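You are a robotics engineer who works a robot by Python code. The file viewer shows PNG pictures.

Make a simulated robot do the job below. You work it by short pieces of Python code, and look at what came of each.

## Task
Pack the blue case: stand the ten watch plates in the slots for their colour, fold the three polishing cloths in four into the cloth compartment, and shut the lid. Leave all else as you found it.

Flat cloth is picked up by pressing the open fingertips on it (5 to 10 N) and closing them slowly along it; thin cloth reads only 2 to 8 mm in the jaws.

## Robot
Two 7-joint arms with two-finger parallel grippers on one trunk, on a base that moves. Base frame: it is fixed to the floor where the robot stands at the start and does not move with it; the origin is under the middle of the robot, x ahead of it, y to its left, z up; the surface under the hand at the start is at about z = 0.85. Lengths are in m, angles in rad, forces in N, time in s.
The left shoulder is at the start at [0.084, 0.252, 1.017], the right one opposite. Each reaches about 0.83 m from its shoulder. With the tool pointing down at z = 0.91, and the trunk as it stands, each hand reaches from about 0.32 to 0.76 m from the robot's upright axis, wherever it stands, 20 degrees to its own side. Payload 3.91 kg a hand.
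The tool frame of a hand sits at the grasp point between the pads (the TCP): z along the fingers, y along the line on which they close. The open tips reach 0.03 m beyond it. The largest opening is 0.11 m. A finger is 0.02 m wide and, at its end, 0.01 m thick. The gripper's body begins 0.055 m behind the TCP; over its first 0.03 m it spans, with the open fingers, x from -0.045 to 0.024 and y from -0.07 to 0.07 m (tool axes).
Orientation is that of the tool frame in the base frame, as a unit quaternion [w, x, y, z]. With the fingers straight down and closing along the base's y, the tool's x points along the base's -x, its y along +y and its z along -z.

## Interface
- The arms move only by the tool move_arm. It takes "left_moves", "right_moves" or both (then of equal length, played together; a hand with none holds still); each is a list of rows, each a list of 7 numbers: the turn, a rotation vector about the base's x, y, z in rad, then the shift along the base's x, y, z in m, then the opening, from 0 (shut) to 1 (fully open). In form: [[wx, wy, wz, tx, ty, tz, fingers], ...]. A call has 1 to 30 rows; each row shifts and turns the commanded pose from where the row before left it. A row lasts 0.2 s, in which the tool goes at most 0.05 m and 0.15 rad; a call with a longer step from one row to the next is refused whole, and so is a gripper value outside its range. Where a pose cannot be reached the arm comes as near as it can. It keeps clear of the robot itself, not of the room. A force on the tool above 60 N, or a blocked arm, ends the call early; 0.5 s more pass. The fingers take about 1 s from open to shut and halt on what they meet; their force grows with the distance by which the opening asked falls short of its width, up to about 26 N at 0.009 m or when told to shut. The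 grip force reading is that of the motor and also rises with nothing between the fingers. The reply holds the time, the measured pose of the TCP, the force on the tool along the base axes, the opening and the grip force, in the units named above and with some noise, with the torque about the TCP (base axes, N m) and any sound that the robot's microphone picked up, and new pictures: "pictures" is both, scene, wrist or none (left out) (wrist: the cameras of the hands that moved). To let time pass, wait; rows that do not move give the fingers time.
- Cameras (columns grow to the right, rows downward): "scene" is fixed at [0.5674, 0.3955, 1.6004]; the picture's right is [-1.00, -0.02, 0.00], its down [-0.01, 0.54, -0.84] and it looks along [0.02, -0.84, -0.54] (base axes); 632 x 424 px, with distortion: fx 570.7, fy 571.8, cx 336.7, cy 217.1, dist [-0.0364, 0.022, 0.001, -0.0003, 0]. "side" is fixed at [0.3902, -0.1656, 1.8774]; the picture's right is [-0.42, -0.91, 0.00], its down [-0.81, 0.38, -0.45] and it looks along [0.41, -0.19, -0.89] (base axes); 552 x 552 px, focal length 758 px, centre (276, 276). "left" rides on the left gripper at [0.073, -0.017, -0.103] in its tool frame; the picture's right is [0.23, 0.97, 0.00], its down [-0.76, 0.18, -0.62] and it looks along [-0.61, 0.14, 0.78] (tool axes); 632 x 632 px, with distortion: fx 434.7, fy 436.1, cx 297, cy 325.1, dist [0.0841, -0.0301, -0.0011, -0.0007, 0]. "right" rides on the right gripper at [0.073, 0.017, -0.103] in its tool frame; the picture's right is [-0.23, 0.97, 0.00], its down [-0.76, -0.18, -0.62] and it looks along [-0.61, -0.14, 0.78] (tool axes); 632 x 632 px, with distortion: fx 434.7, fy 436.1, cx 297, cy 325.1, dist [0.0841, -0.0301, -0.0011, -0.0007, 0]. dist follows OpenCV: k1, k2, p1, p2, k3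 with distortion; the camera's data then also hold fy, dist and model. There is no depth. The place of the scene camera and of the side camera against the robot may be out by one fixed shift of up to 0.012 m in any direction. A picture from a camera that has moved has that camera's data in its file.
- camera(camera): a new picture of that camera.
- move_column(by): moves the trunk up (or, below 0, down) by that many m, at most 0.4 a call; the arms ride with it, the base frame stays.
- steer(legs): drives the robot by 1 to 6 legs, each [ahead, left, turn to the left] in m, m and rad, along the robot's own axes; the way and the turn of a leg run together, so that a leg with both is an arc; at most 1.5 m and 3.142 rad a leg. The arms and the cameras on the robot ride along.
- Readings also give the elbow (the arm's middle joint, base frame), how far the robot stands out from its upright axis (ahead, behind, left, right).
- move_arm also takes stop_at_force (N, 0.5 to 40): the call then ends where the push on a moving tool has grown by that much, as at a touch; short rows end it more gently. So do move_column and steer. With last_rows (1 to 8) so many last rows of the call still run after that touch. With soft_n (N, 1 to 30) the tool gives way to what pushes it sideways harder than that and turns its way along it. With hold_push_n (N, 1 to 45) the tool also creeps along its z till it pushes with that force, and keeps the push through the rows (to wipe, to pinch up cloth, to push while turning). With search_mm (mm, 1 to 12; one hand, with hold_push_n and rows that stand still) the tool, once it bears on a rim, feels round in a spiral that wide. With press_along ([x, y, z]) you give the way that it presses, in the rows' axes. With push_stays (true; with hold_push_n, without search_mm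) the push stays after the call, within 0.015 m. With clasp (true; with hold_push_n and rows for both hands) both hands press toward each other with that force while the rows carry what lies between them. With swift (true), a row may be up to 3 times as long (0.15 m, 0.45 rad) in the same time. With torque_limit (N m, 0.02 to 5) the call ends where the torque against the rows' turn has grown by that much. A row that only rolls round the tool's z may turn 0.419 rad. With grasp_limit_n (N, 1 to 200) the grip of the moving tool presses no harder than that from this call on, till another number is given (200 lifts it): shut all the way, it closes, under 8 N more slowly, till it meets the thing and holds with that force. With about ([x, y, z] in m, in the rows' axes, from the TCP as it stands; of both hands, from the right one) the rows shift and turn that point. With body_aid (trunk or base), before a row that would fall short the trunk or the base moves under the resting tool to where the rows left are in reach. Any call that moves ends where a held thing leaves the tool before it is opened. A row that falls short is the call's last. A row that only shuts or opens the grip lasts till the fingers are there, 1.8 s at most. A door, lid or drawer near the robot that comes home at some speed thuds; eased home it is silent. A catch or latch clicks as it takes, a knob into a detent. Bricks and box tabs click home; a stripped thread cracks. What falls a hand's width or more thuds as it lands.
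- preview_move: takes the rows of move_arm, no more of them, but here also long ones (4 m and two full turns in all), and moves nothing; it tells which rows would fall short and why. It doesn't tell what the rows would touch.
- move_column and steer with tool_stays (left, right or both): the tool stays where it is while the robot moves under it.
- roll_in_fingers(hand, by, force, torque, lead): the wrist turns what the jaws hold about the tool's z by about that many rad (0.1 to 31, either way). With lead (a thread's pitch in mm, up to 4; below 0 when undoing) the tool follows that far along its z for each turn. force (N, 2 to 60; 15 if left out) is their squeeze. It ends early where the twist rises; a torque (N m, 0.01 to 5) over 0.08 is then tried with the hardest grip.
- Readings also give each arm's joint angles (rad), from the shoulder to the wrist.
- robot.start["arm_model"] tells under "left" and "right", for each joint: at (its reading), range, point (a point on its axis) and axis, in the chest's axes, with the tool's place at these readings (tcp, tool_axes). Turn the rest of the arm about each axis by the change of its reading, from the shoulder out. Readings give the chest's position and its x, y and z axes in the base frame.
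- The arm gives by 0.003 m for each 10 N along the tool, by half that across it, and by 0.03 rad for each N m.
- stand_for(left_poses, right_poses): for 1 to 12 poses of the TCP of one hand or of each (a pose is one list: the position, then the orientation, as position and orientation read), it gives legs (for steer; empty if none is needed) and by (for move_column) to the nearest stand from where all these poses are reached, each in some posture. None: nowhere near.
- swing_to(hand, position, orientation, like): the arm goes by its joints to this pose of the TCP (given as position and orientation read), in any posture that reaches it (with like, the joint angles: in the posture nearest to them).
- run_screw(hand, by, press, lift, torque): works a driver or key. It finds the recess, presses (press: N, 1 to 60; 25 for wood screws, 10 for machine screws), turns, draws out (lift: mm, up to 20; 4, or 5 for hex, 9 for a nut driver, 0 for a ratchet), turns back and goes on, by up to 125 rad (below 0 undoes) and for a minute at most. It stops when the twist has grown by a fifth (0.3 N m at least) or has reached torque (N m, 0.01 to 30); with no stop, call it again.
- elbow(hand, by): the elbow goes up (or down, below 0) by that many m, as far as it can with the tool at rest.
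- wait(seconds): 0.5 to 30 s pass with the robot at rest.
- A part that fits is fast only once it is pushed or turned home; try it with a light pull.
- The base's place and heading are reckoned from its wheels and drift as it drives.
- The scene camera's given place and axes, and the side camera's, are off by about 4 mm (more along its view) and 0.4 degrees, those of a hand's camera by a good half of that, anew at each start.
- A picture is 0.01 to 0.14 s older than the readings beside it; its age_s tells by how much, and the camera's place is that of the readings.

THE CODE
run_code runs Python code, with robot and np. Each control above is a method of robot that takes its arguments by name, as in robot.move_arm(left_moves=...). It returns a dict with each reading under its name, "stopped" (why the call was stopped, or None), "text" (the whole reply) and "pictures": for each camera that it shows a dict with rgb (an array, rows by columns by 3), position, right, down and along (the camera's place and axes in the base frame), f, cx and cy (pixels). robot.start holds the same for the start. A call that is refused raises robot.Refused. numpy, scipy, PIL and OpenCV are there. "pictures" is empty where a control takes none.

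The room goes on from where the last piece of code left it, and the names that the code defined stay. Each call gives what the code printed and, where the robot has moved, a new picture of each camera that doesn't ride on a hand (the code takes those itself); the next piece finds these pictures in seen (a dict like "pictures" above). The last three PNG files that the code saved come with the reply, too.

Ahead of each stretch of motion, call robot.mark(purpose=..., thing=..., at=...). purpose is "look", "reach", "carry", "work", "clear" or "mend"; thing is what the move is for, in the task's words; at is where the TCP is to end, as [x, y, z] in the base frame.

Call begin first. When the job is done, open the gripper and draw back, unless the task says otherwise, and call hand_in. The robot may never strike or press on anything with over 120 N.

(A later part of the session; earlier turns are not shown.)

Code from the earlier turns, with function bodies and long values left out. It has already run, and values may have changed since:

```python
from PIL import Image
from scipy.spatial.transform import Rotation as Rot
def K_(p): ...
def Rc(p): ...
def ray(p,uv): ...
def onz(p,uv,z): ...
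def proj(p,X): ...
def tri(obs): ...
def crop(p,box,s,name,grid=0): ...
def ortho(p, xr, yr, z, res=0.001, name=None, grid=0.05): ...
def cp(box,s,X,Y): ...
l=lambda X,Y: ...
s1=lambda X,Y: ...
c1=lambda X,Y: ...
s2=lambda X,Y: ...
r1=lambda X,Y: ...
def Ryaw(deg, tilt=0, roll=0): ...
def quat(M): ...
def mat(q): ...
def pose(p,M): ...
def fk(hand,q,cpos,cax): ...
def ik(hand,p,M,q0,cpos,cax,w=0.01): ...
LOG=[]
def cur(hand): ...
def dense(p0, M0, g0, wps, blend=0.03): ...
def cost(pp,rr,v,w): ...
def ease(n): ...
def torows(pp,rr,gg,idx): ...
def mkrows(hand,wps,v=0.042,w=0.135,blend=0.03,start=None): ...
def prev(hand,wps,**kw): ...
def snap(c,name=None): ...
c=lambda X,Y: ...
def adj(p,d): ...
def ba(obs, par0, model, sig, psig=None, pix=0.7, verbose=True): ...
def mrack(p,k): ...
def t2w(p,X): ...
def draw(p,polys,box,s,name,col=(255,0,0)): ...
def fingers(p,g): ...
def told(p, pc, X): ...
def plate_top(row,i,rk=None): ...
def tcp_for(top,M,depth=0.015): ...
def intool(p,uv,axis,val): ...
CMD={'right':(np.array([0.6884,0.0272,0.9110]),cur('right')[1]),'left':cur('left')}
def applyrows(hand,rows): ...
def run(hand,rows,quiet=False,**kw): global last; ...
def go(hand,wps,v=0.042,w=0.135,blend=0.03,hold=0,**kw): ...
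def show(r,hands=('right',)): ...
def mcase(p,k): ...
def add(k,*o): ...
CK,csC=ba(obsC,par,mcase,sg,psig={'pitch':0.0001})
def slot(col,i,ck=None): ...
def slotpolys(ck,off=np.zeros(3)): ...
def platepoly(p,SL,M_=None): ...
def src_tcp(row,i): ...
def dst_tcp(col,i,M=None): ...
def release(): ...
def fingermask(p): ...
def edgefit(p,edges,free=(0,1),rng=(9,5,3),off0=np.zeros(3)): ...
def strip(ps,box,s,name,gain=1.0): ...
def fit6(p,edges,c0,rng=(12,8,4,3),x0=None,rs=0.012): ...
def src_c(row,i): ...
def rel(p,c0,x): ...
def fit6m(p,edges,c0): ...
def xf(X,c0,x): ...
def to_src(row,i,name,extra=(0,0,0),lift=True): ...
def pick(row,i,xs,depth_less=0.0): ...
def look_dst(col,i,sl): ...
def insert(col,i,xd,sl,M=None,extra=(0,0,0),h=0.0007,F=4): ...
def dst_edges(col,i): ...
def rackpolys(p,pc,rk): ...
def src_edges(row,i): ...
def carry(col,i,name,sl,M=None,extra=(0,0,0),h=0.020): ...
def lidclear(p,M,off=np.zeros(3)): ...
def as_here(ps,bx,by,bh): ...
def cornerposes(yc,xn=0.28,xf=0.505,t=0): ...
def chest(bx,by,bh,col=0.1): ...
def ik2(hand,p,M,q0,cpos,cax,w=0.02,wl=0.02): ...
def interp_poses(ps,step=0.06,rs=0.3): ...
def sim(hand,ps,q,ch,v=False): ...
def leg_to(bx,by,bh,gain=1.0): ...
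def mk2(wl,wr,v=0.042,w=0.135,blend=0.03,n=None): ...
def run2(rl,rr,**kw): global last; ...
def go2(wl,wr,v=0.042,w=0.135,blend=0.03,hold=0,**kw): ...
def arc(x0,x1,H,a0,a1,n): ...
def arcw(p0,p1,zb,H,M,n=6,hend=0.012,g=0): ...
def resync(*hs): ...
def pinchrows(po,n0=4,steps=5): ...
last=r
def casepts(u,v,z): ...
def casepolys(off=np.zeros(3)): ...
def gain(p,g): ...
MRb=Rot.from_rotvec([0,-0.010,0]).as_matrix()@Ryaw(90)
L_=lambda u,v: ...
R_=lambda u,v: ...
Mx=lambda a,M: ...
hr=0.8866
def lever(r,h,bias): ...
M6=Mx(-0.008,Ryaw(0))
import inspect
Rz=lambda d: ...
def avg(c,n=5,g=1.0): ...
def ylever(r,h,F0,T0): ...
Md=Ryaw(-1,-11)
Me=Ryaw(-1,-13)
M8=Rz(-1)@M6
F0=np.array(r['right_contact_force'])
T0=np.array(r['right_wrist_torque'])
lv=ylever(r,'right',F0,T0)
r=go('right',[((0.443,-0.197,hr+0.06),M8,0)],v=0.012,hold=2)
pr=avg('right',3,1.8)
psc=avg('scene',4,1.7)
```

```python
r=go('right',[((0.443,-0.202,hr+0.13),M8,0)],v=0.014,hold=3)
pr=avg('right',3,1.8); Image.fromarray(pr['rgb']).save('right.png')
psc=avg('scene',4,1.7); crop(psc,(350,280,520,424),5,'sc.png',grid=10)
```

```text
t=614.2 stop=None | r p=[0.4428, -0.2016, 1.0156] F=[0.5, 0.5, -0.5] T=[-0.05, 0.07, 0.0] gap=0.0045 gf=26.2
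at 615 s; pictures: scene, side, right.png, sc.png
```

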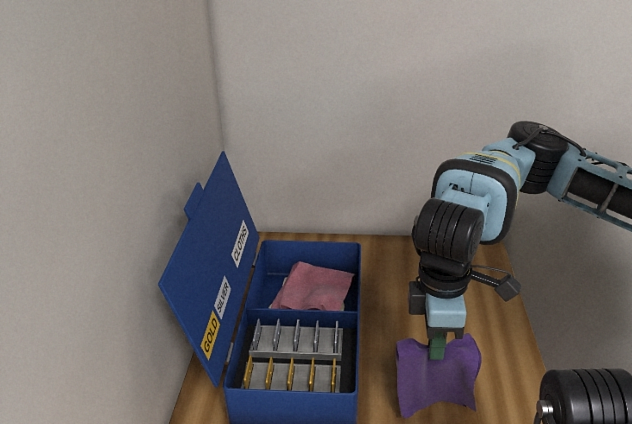

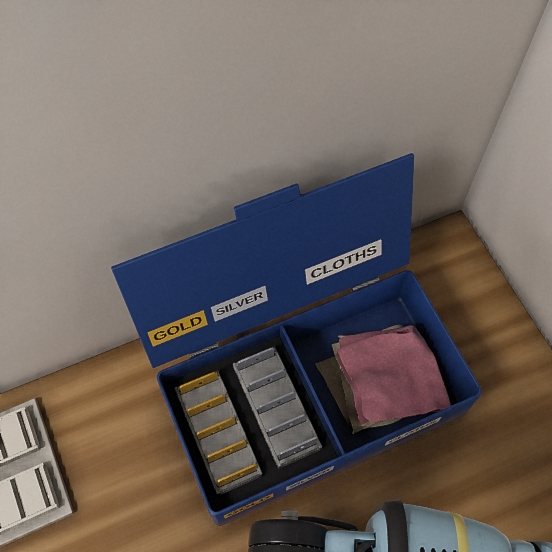

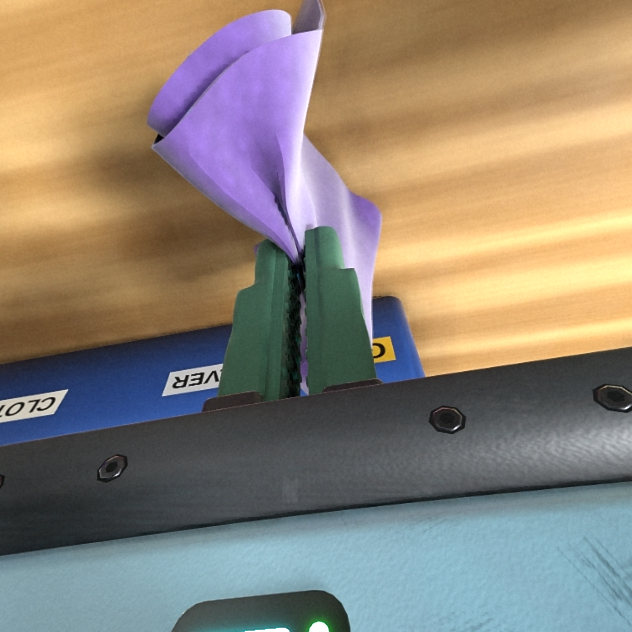

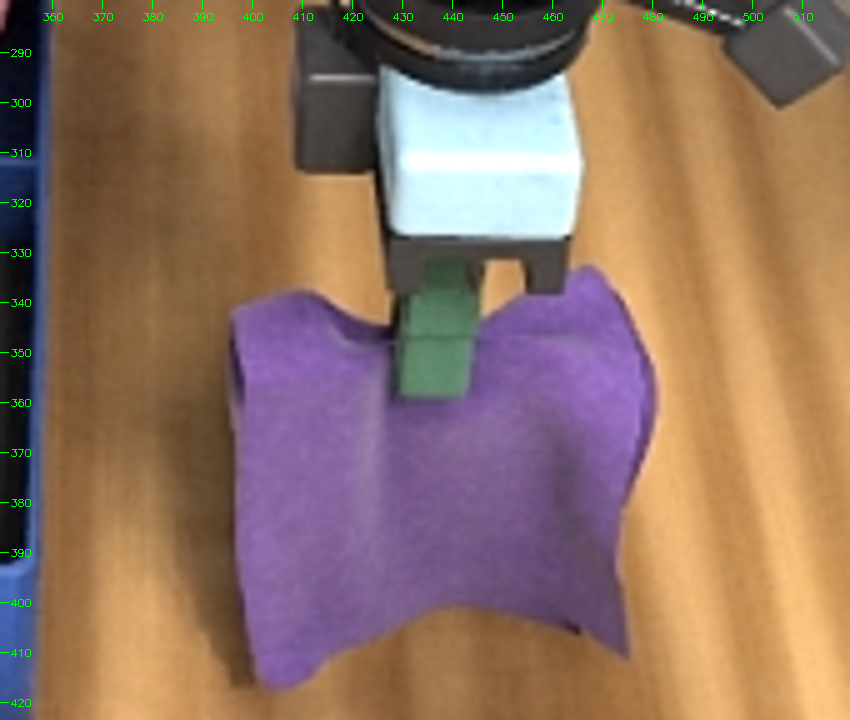

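```python
robot.mark(purpose='carry',thing='purple polishing cloth',at=[0.633,-0.476,0.925])
wp=[((0.455,-0.26,1.11),Ryaw(-1,-1),0),((0.58,-0.385,1.12),Ryaw(-1,-7),0),((0.631,-0.392,1.09),Md,0),((0.634,-0.386,1.05),Md,0)]
r=go('right',wp,v=0.026,hold=2)
pr=avg('right',2,1.6); Image.fromarray(pr['rgb']).save('right.png')
psc=avg('scene',4,1.6); crop(psc,(220,200,400,380),5,'sc.png',grid=10)
```

```text
t=618.9 stop=None | r p=[0.6334, -0.3857, 1.0493] F=[0.6, 0.3, -0.7] T=[-0.03, 0.06, 0.0] gap=0.0045 gf=25.6
at 620 s; pictures: scene, side, right.png, sc.png
```

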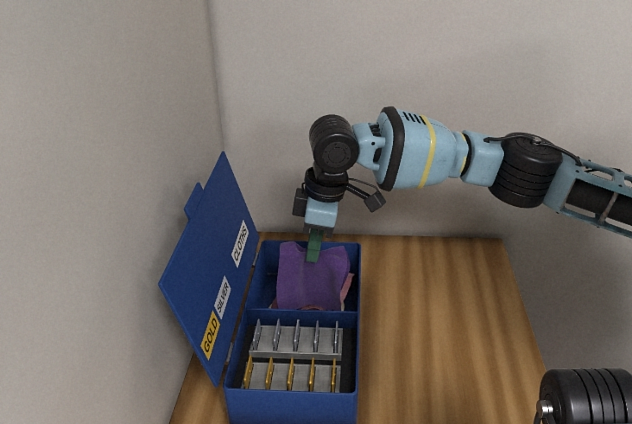

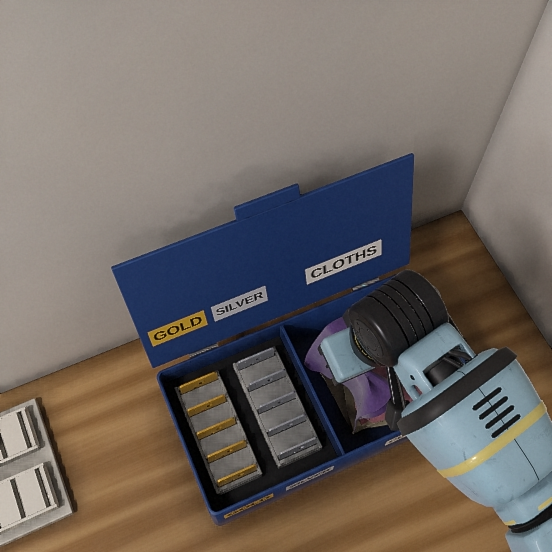

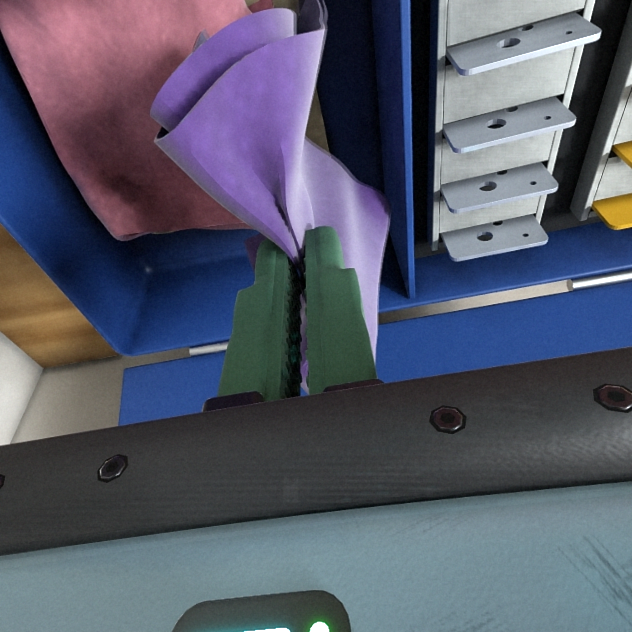

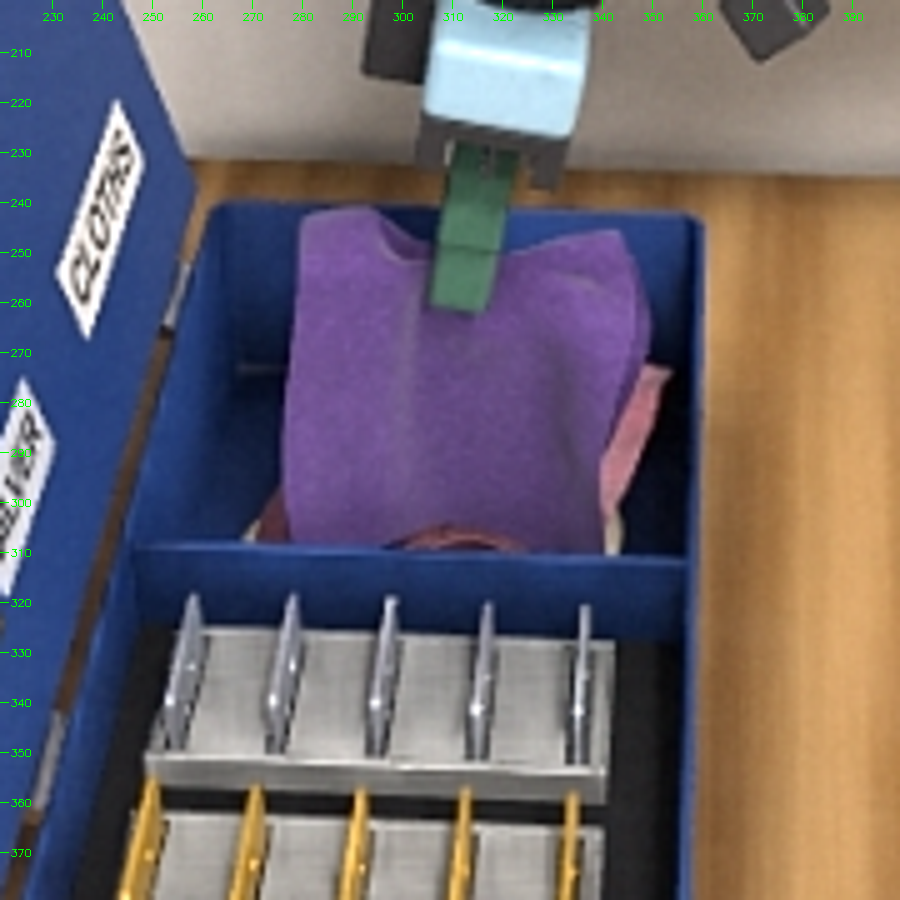

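```python
wp2=[((0.634,-0.387,1.03),Md,0),((0.634,-0.401,1.01),Me,0),((0.633,-0.435,0.986),Me,0),((0.633,-0.462,0.963),Me,0)]
r=go('right',wp2,v=0.013,blend=0.01,hold=1)
pr=avg('right',2,1.6); Image.fromarray(pr['rgb']).save('right.png')
psc=avg('scene',4,1.6); crop(psc,(220,200,400,380),5,'sc.png',grid=10)
psd=avg('side',3,1.5); crop(psd,(270,260,500,470),4,'sd.png')
```

```text
t=623.0 stop=None | r p=[0.6333, -0.4624, 0.962] F=[0.8, 0.5, -0.4] T=[-0.05, 0.09, 0.0] gap=0.0045 gf=26.3
at 623 s; pictures: scene, side, right.png, sc.png, sd.png
```

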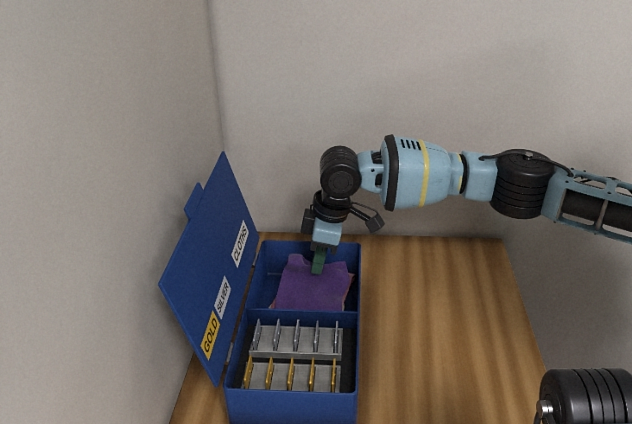

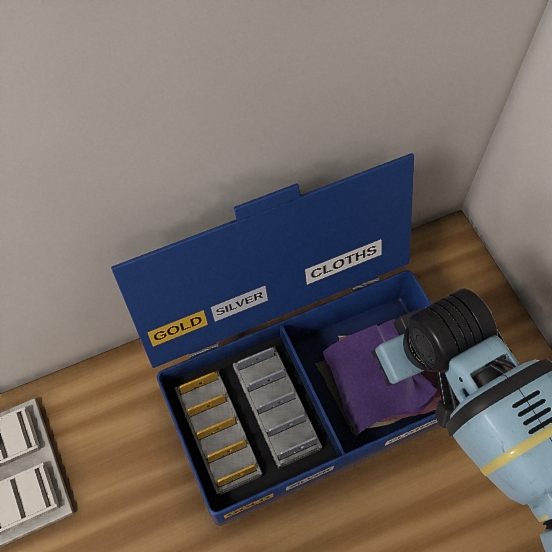

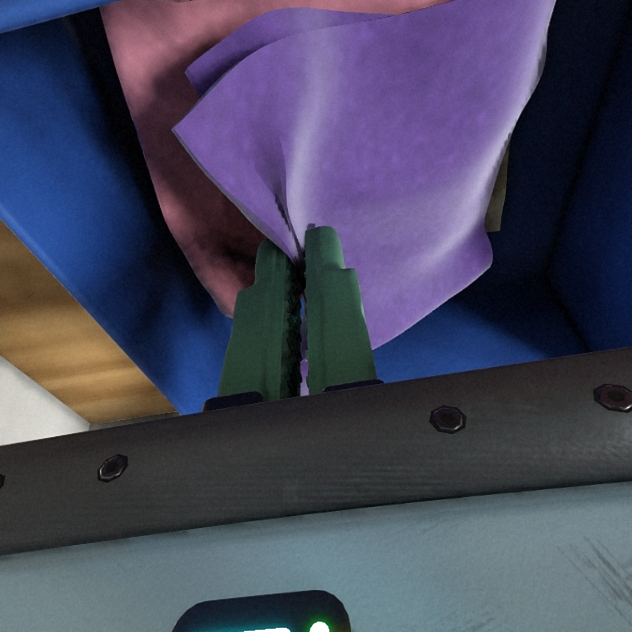

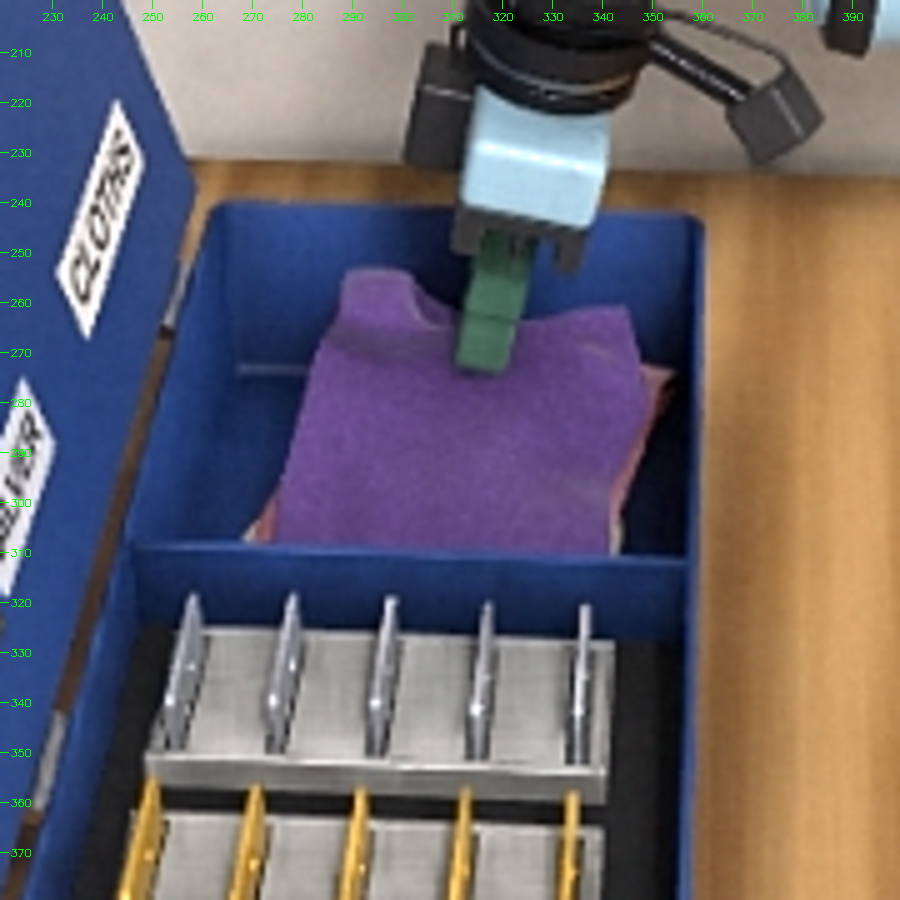

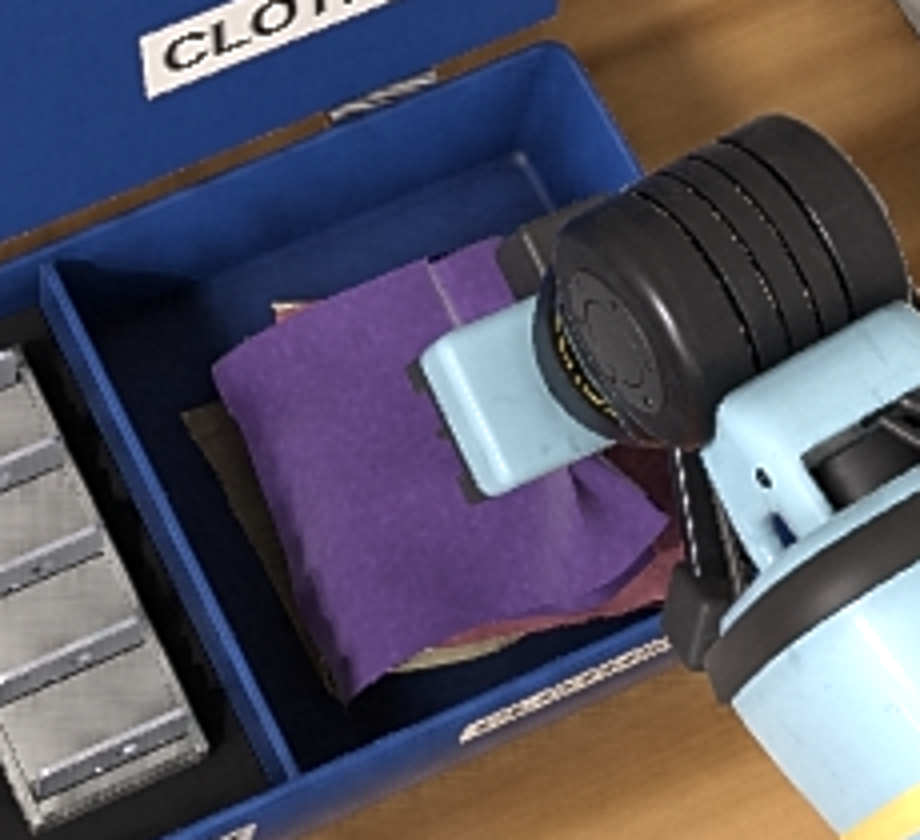

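```python
r=go('right',[((0.633,-0.476,0.945),Me,0),((0.633,-0.483,0.925),Me,0)],v=0.012,blend=0.01,hold=1)
psc=avg('scene',4,1.6); crop(psc,(220,200,400,380),5,'sc.png',grid=10)
psd=avg('side',3,1.5); crop(psd,(270,260,500,470),4,'sd.png')
```

```text
t=624.4 stop=None | r p=[0.6327, -0.483, 0.9242] F=[0.6, 0.6, -0.1] T=[-0.03, 0.06, 0.0] gap=0.0045 gf=26.5
at 624 s; pictures: scene, side, sc.png, sd.png
```

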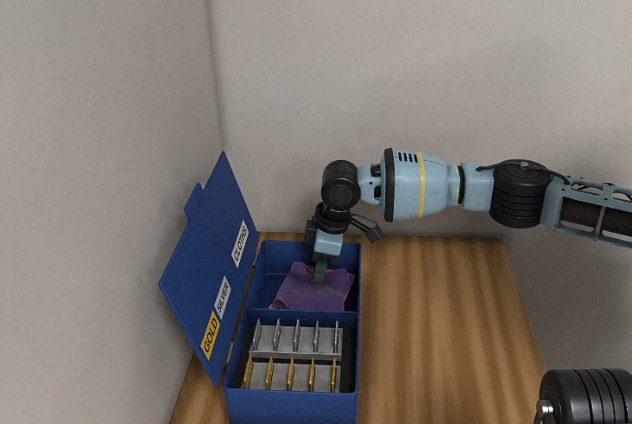

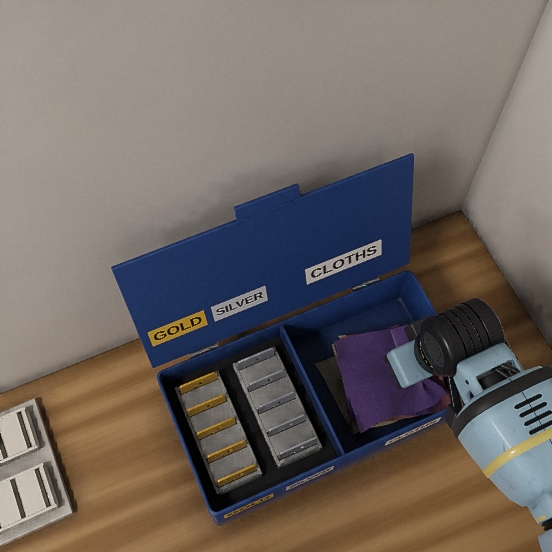

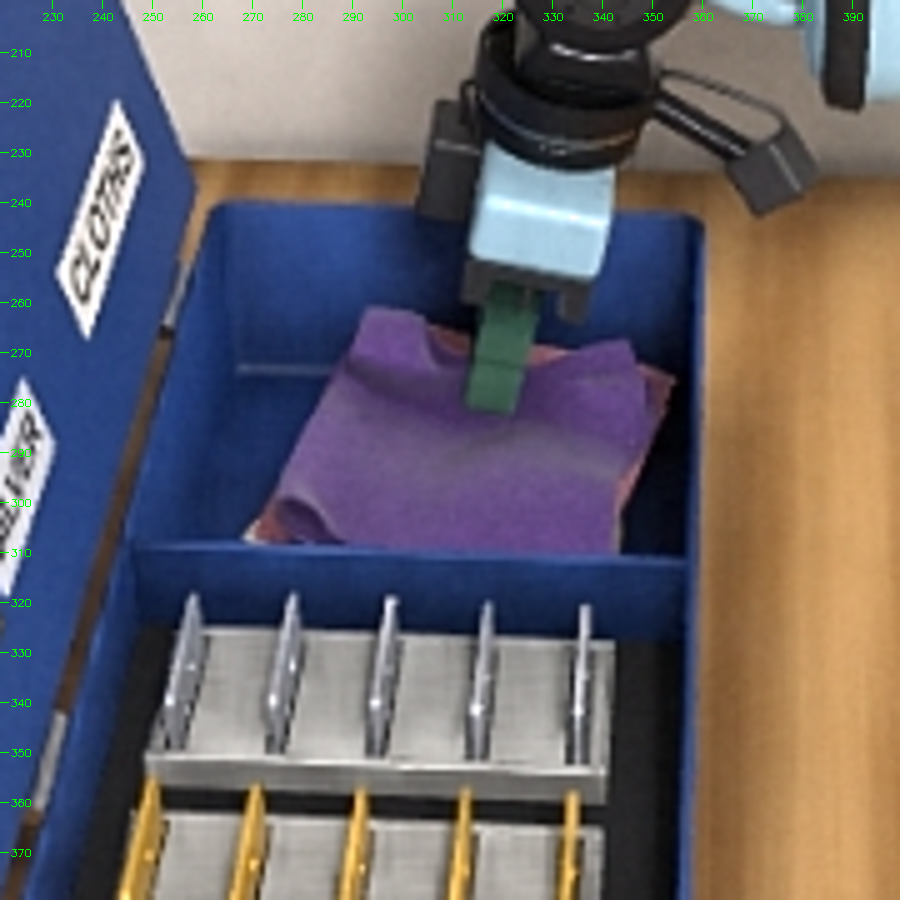

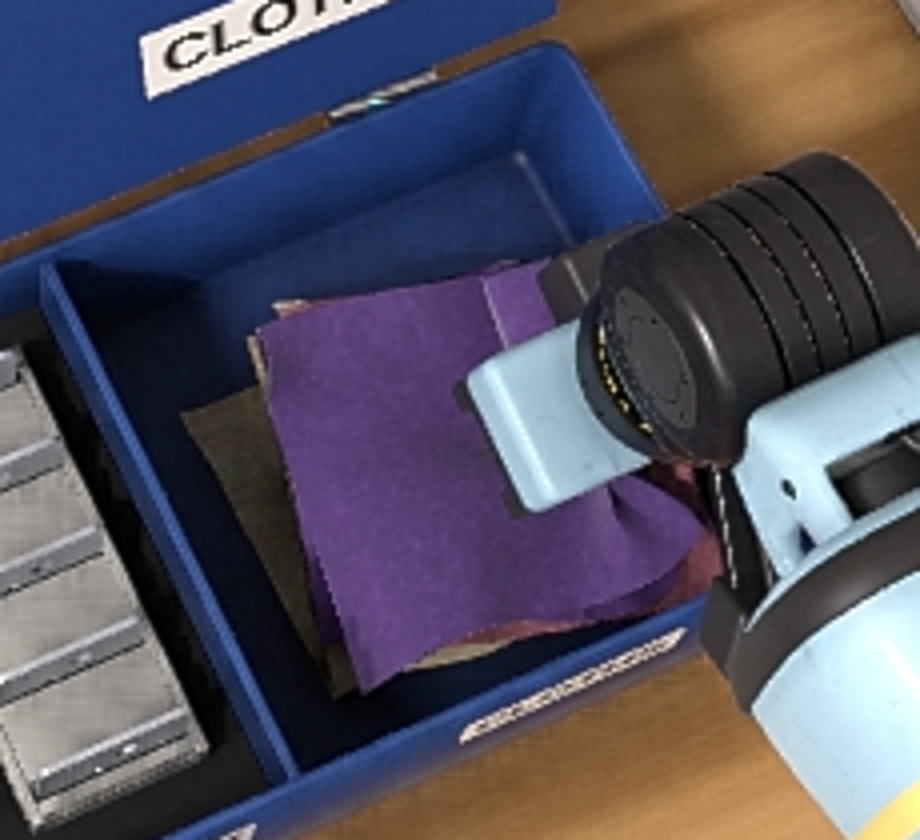

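```python
robot.mark(purpose='clear',thing='purple polishing cloth',at=[0.57,-0.44,1.05])
r=run('right',[[0,0,0,0,0,0,0.15]])
r=go('right',[((0.633,-0.498,0.924),Me,0.15),((0.630,-0.497,0.958),Me,0.15),((0.615,-0.475,1.01),Me,0.2),((0.57,-0.45,1.05),Ryaw(0,-12),0.3)],v=0.025,blend=0.005,hold=1)
pr=avg('right',2,1.6); Image.fromarray(pr['rgb']).save('right.png')
psc=avg('scene',4,1.6); crop(psc,(220,200,400,380),5,'sc.png',grid=10)
psd=avg('side',3,1.5); crop(psd,(270,260,500,470),4,'sd.png')
```

```text
t=625.0 stop=None | r p=[0.6326, -0.4832, 0.9242] F=[0.6, 0.5, -0.3] T=[-0.05, 0.06, -0.01] gap=0.0166 gf=0.0
t=627.1 stop=None | r p=[0.5691, -0.4503, 1.049] F=[0.7, 0.4, -0.3] T=[-0.04, 0.08, -0.01] gap=0.0314 gf=0.0
at 627 s; pictures: scene, side, right.png, sc.png, sd.png
```

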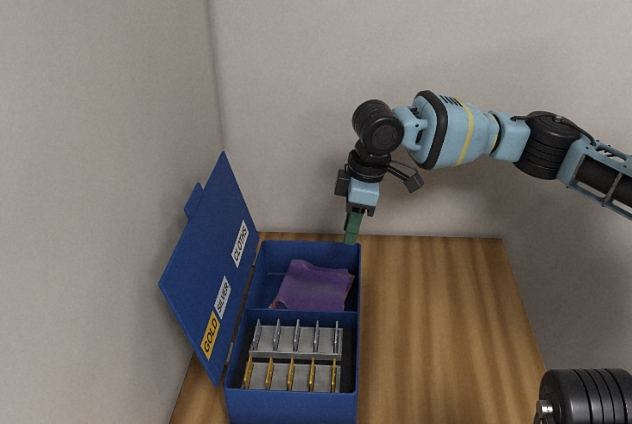

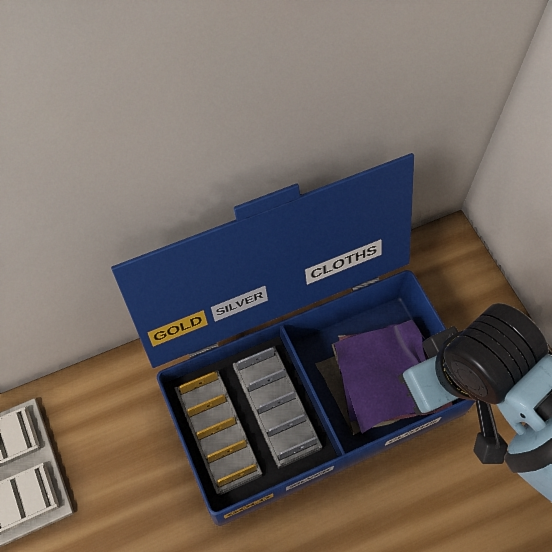

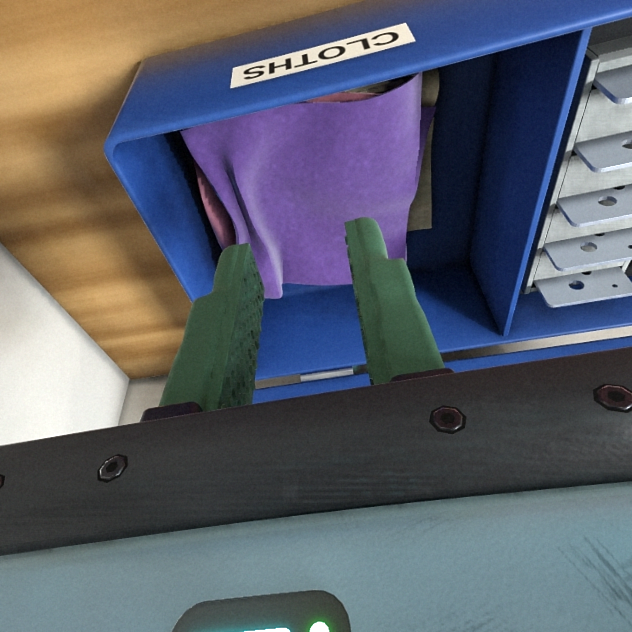

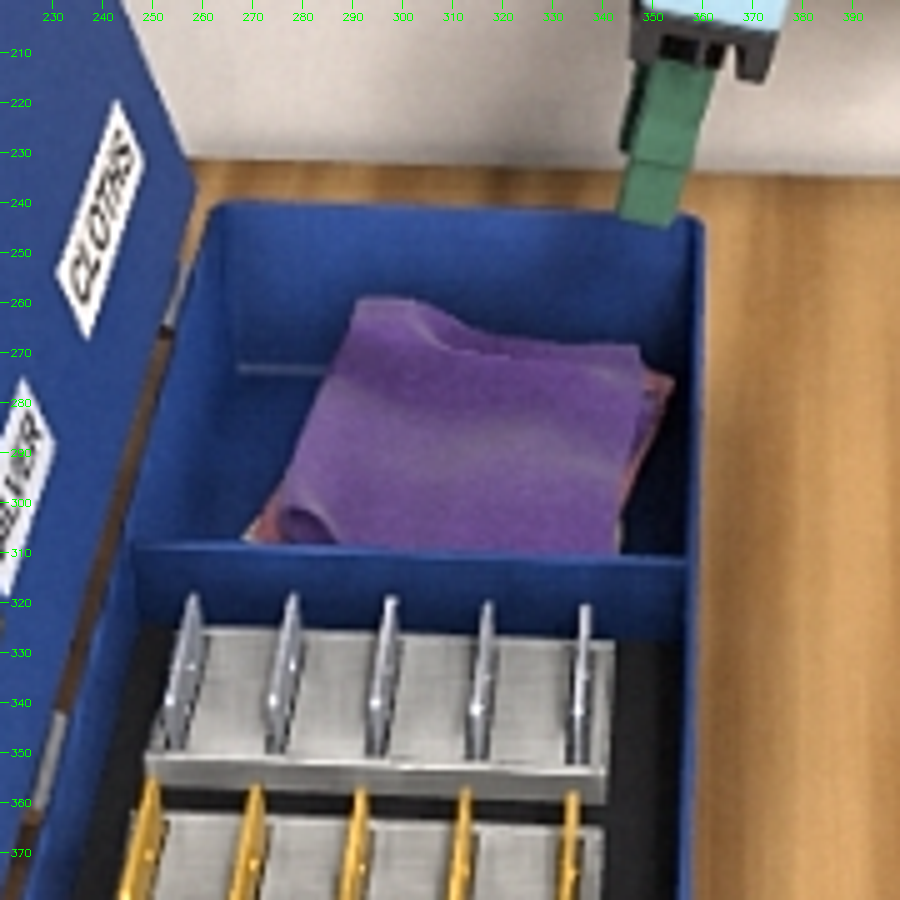

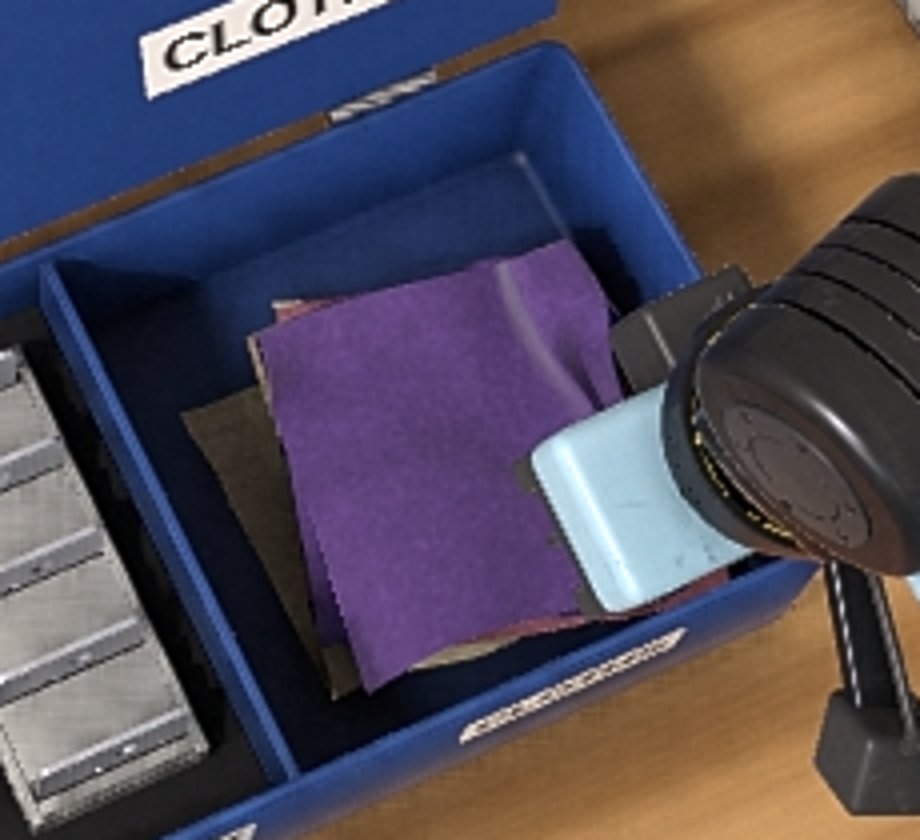

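```python
psc=avg('scene',6,1.5); psd=avg('side',6,1.4)
print('pile top',tri([(psc,(291,259.5)),(psd,(411,320))]))
print('rim corner FR',tri([(psc,(261.5,240.5)),(psd,(409,270))]))
crop(psc,(140,135,290,410),4,'sc.png',grid=10)
crop(psd,(200,160,330,250),8,'sd.png',grid=10)
crop(psd,(90,130,500,540),2,'sd2.png',grid=20)
print(CK); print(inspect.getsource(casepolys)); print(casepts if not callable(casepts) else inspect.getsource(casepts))
```

```text
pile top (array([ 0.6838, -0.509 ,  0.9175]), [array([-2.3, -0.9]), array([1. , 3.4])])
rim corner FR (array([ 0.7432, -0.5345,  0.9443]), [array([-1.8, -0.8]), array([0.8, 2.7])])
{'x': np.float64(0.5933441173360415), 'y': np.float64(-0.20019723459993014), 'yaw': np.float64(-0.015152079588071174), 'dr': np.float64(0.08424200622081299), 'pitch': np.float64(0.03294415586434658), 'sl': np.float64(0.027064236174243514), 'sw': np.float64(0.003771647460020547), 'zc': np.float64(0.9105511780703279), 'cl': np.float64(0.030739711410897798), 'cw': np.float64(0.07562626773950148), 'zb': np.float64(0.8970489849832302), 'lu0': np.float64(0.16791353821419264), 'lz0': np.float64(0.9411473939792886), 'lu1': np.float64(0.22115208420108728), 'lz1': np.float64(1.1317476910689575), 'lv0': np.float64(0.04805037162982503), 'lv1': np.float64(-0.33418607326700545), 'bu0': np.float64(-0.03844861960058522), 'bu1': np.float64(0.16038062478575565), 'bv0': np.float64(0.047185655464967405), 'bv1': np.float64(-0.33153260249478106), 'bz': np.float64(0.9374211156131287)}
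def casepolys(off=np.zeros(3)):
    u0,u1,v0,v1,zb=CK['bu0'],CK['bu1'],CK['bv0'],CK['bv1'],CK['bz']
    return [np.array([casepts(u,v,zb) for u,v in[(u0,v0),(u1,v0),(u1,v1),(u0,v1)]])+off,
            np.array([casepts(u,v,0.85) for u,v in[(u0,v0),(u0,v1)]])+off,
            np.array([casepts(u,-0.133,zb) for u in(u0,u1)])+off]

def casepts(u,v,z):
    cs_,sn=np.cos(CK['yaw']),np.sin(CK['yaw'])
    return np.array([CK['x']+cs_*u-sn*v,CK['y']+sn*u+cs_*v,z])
at 627 s; pictures: sc.png, sd.png, sd2.png
```

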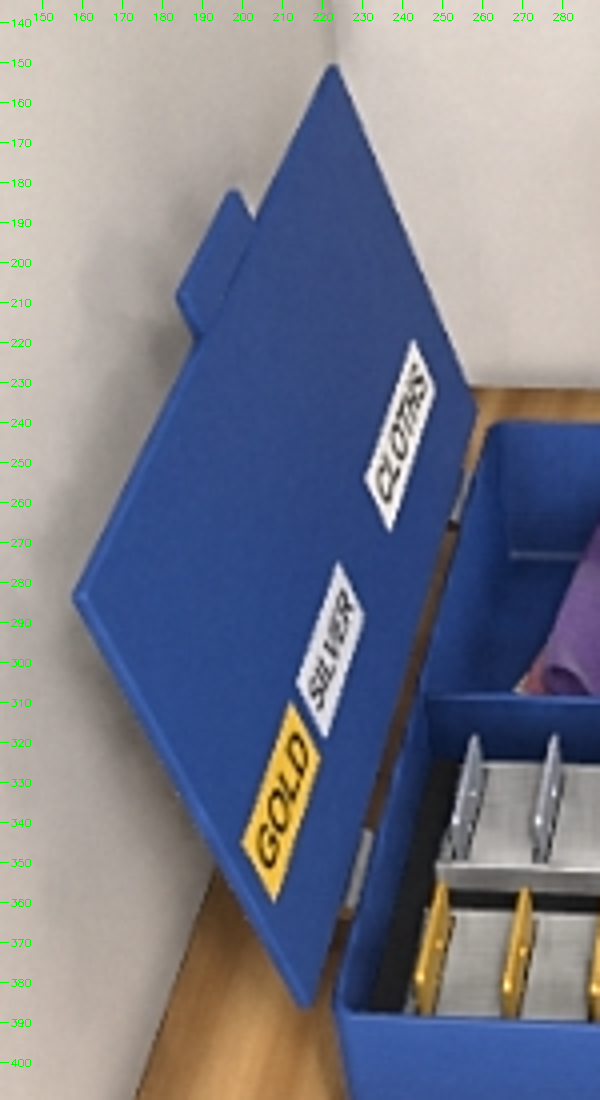

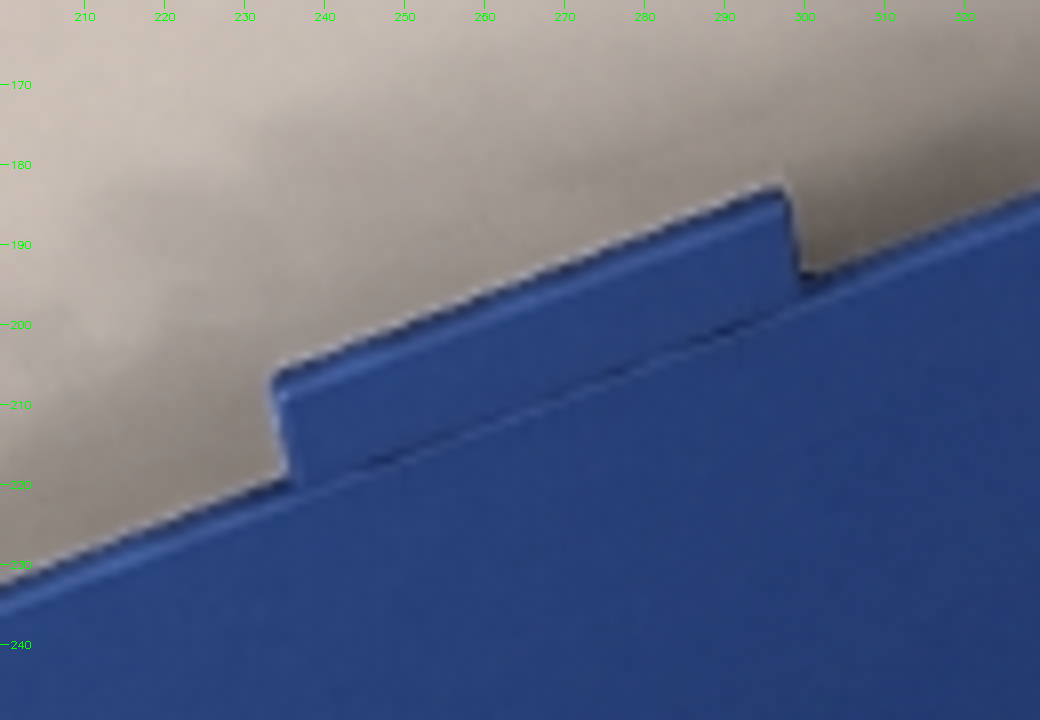

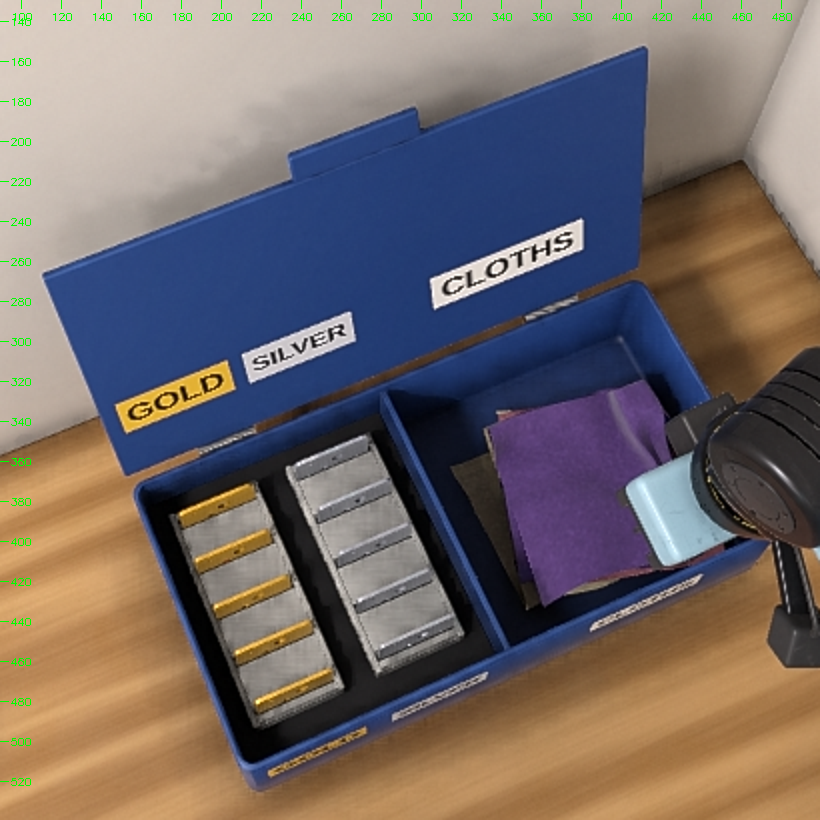

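```python
pr=avg('right',4,1.6); crop(pr,(160,50,470,330),3,'r_c.png',grid=20)
crop(psc,(255,245,365,320),9,'sc.png',grid=10)
crop(psd,(305,300,460,445),6,'sd.png',grid=10)
for nm,a_,b_ in [('tabR',(197.5,181.5),(297.5,185.5)),('tabL',(183.5,208),(234.5,208.5)),('lidR',(222.5,150.5),(412.5,154)),('lidL',(158.5,283),(111.5,267)),('lidRb',(258.5,237),(409,263)),('lidLb',(216,386),(152,367))]:
    print(nm,tri([(psc,a_),(psd,b_)])[0].round(4))
```

```text
tabR [ 0.8088 -0.3887  1.1595]
tabL [ 0.8124 -0.3127  1.1573]
lidR [ 0.8003 -0.536   1.1421]
lidL [ 0.8111 -0.1642  1.1376]
lidRb [ 0.7495 -0.5369  0.9512]
lidLb [ 0.7594 -0.1623  0.9481]
at 627 s; pictures: r_c.png, sc.png, sd.png
```

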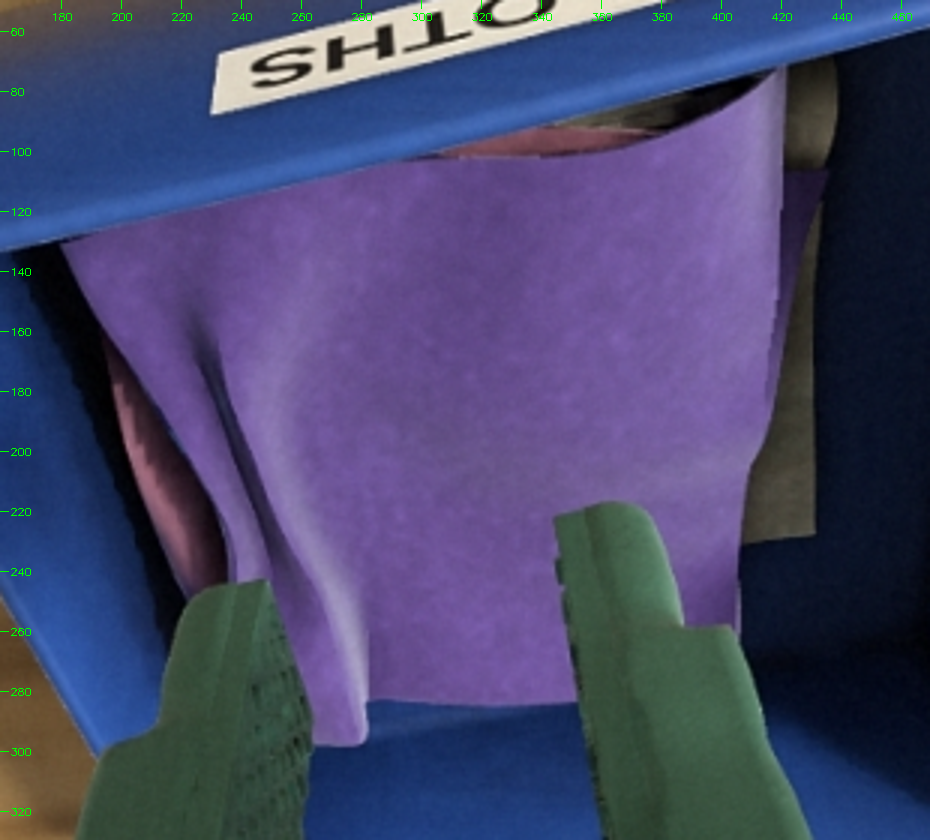

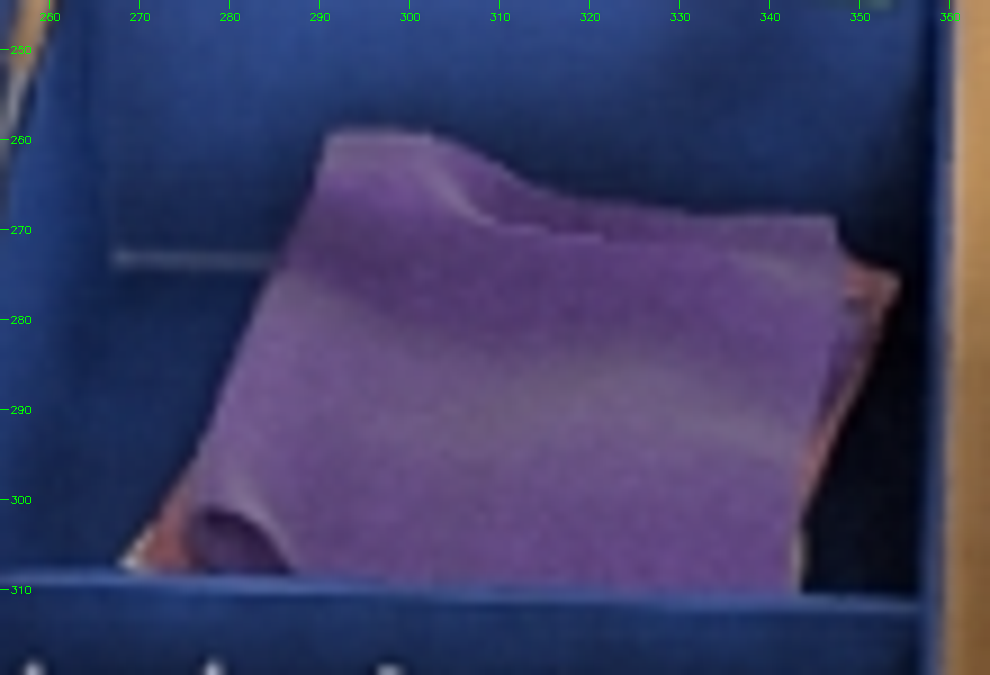

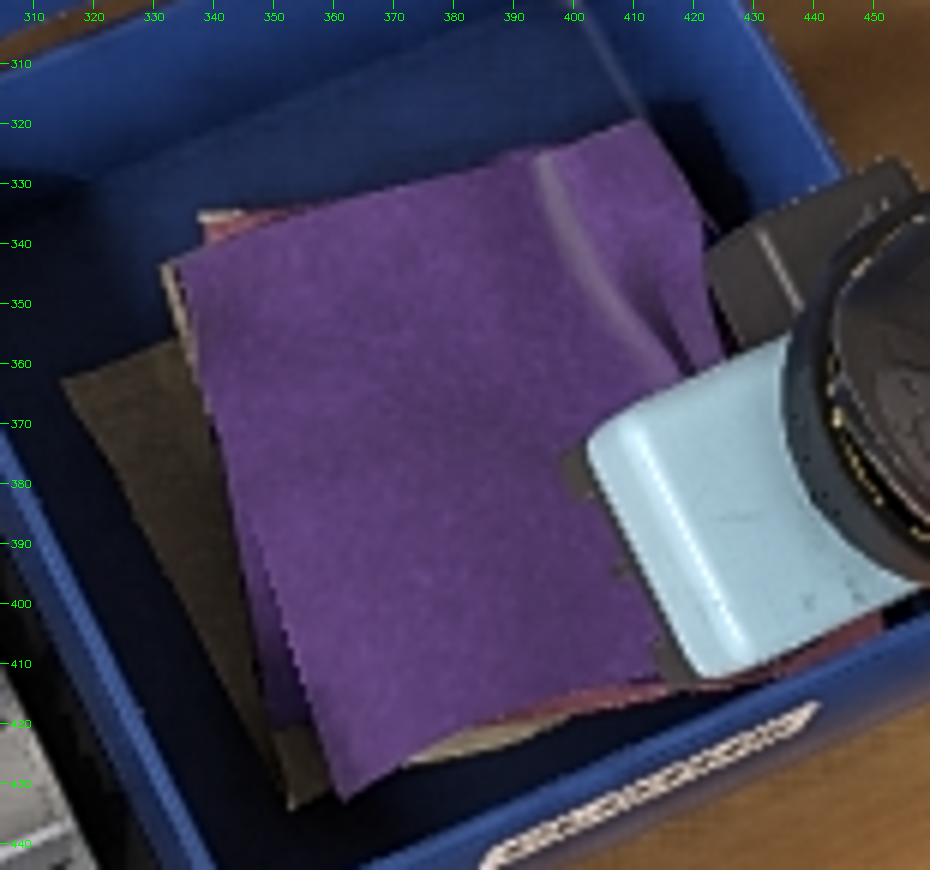

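```python
HX,HZ=0.7535,0.946   # hinge (x,z) at y=-0.35, first estimate
RT=0.2195
def Mlid(phi): return Rz(-1)@Rot.from_rotvec([0,-np.radians(phi),0]).as_matrix()@MRb
def lidpose(th,phi,s=0.016,off=0.0,y=-0.35):
    t=np.radians(th); f=np.radians(phi)
    E=np.array([HX-RT*np.cos(t),y,HZ+RT*np.sin(t)]); d=np.array([np.sin(f),0,-np.cos(f)]); n=np.array([np.cos(f),0,np.sin(f)])
    return E+d*(s-0.03)+n*off, Mlid(phi)
print(Mlid(35)[:,2])
ps=[pose(*cur('right')),pose((0.66,-0.48,0.97),Ryaw(0,-10)),pose((0.665,-0.503,0.915),Ryaw(0,-10)),pose((0.64,-0.45,1.02),Ryaw(10,-12)),pose((0.68,-0.37,1.17),Mlid(35))]
p_,M_=lidpose(105,35,off=-0.012); ps.append(pose(p_+[-0.02,0,0.035],M_))
for th,phi,off in[(105,35,-0.012),(90,36,-0.012),(60,40,0.008),(30,46,0.014),(0,50,0.017)]:
    ps.append(pose(*lidpose(th,phi,off=off)))
for p in ps: print(np.round(p[:3],3))
q0=np.array(last['right_joint angles'])
for st in[(-0.061,-0.037,0.3),(-0.061,-0.037,0.4),(-0.061,-0.037,0.5),(-0.061,-0.037,0.6),(-0.03,-0.037,0.3),(-0.03,-0.037,0.4),(0.0,-0.037,0.2),(0.0,-0.037,0.3)]:
    print(st,sim('right',ps,q0.copy(),chest(*st))[0])
print(robot.stand_for(right_poses=ps[1:3]+ps[5:])['text'])
print([ (round(q['time']),q['left_elbow'],q['left_position'],q['robot x, y, heading']) for q in LOG if 'left_elbow' in q and q['time']<125][::25])
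```

```text
[ 0.5817 -0.0102 -0.8134]
[ 0.569 -0.45   1.049]
[ 0.66 -0.48  0.97]
[ 0.665 -0.503  0.915]
[ 0.64 -0.45  1.02]
[ 0.68 -0.37  1.17]
[ 0.772 -0.35   1.198]
[ 0.792 -0.35   1.163]
[ 0.736 -0.35   1.17 ]
[ 0.641 -0.35   1.152]
[ 0.563 -0.35   1.076]
[ 0.534 -0.35   0.968]
(-0.061, -0.037, 0.3) err 0.001 margin 0.17(j3) ey -0.58..-0.31 ez 1.10..1.23
(-0.061, -0.037, 0.4) err 0.000 margin 0.18(j3) ey -0.57..-0.37 ez 1.09..1.21
(-0.061, -0.037, 0.5) err 0.000 margin 0.14(j3) ey -0.56..-0.38 ez 1.08..1.19
(-0.061, -0.037, 0.6) err 0.000 margin 0.11(j3) ey -0.54..-0.38 ez 1.06..1.17
(-0.03, -0.037, 0.3) err 0.000 margin 0.13(j3) ey -0.58..-0.40 ez 1.10..1.22
(-0.03, -0.037, 0.4) err 0.000 margin 0.08(j3) ey -0.57..-0.41 ez 1.09..1.20
(0.0, -0.037, 0.2) err 0.000 margin 0.09(j3) ey -0.59..-0.42 ez 1.11..1.22
(0.0, -0.037, 0.3) err 0.000 margin 0.03(j3) ey -0.59..-0.43 ez 1.09..1.21
legs: [[0.15, -0.075, 0.0], [0.0, 0.0, 0.262]]
by: 0.1
[(5, [-0.0292, 0.394, 1.2511], [0.2398, 0.3605, 1.2093], [-0.0002, 0.0012, 1.024]), (49, [-0.029, 0.3931, 1.2499], [0.2399, 0.3611, 1.2092], [-0.0002, 0.0013, 1.024]), (95, [-0.031, 0.3692, 1.3499], [0.24, 0.3605, 1.3094], [-0.0002, 0.0012, 1.024])]
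at 627 s; pictures: scene, side
```

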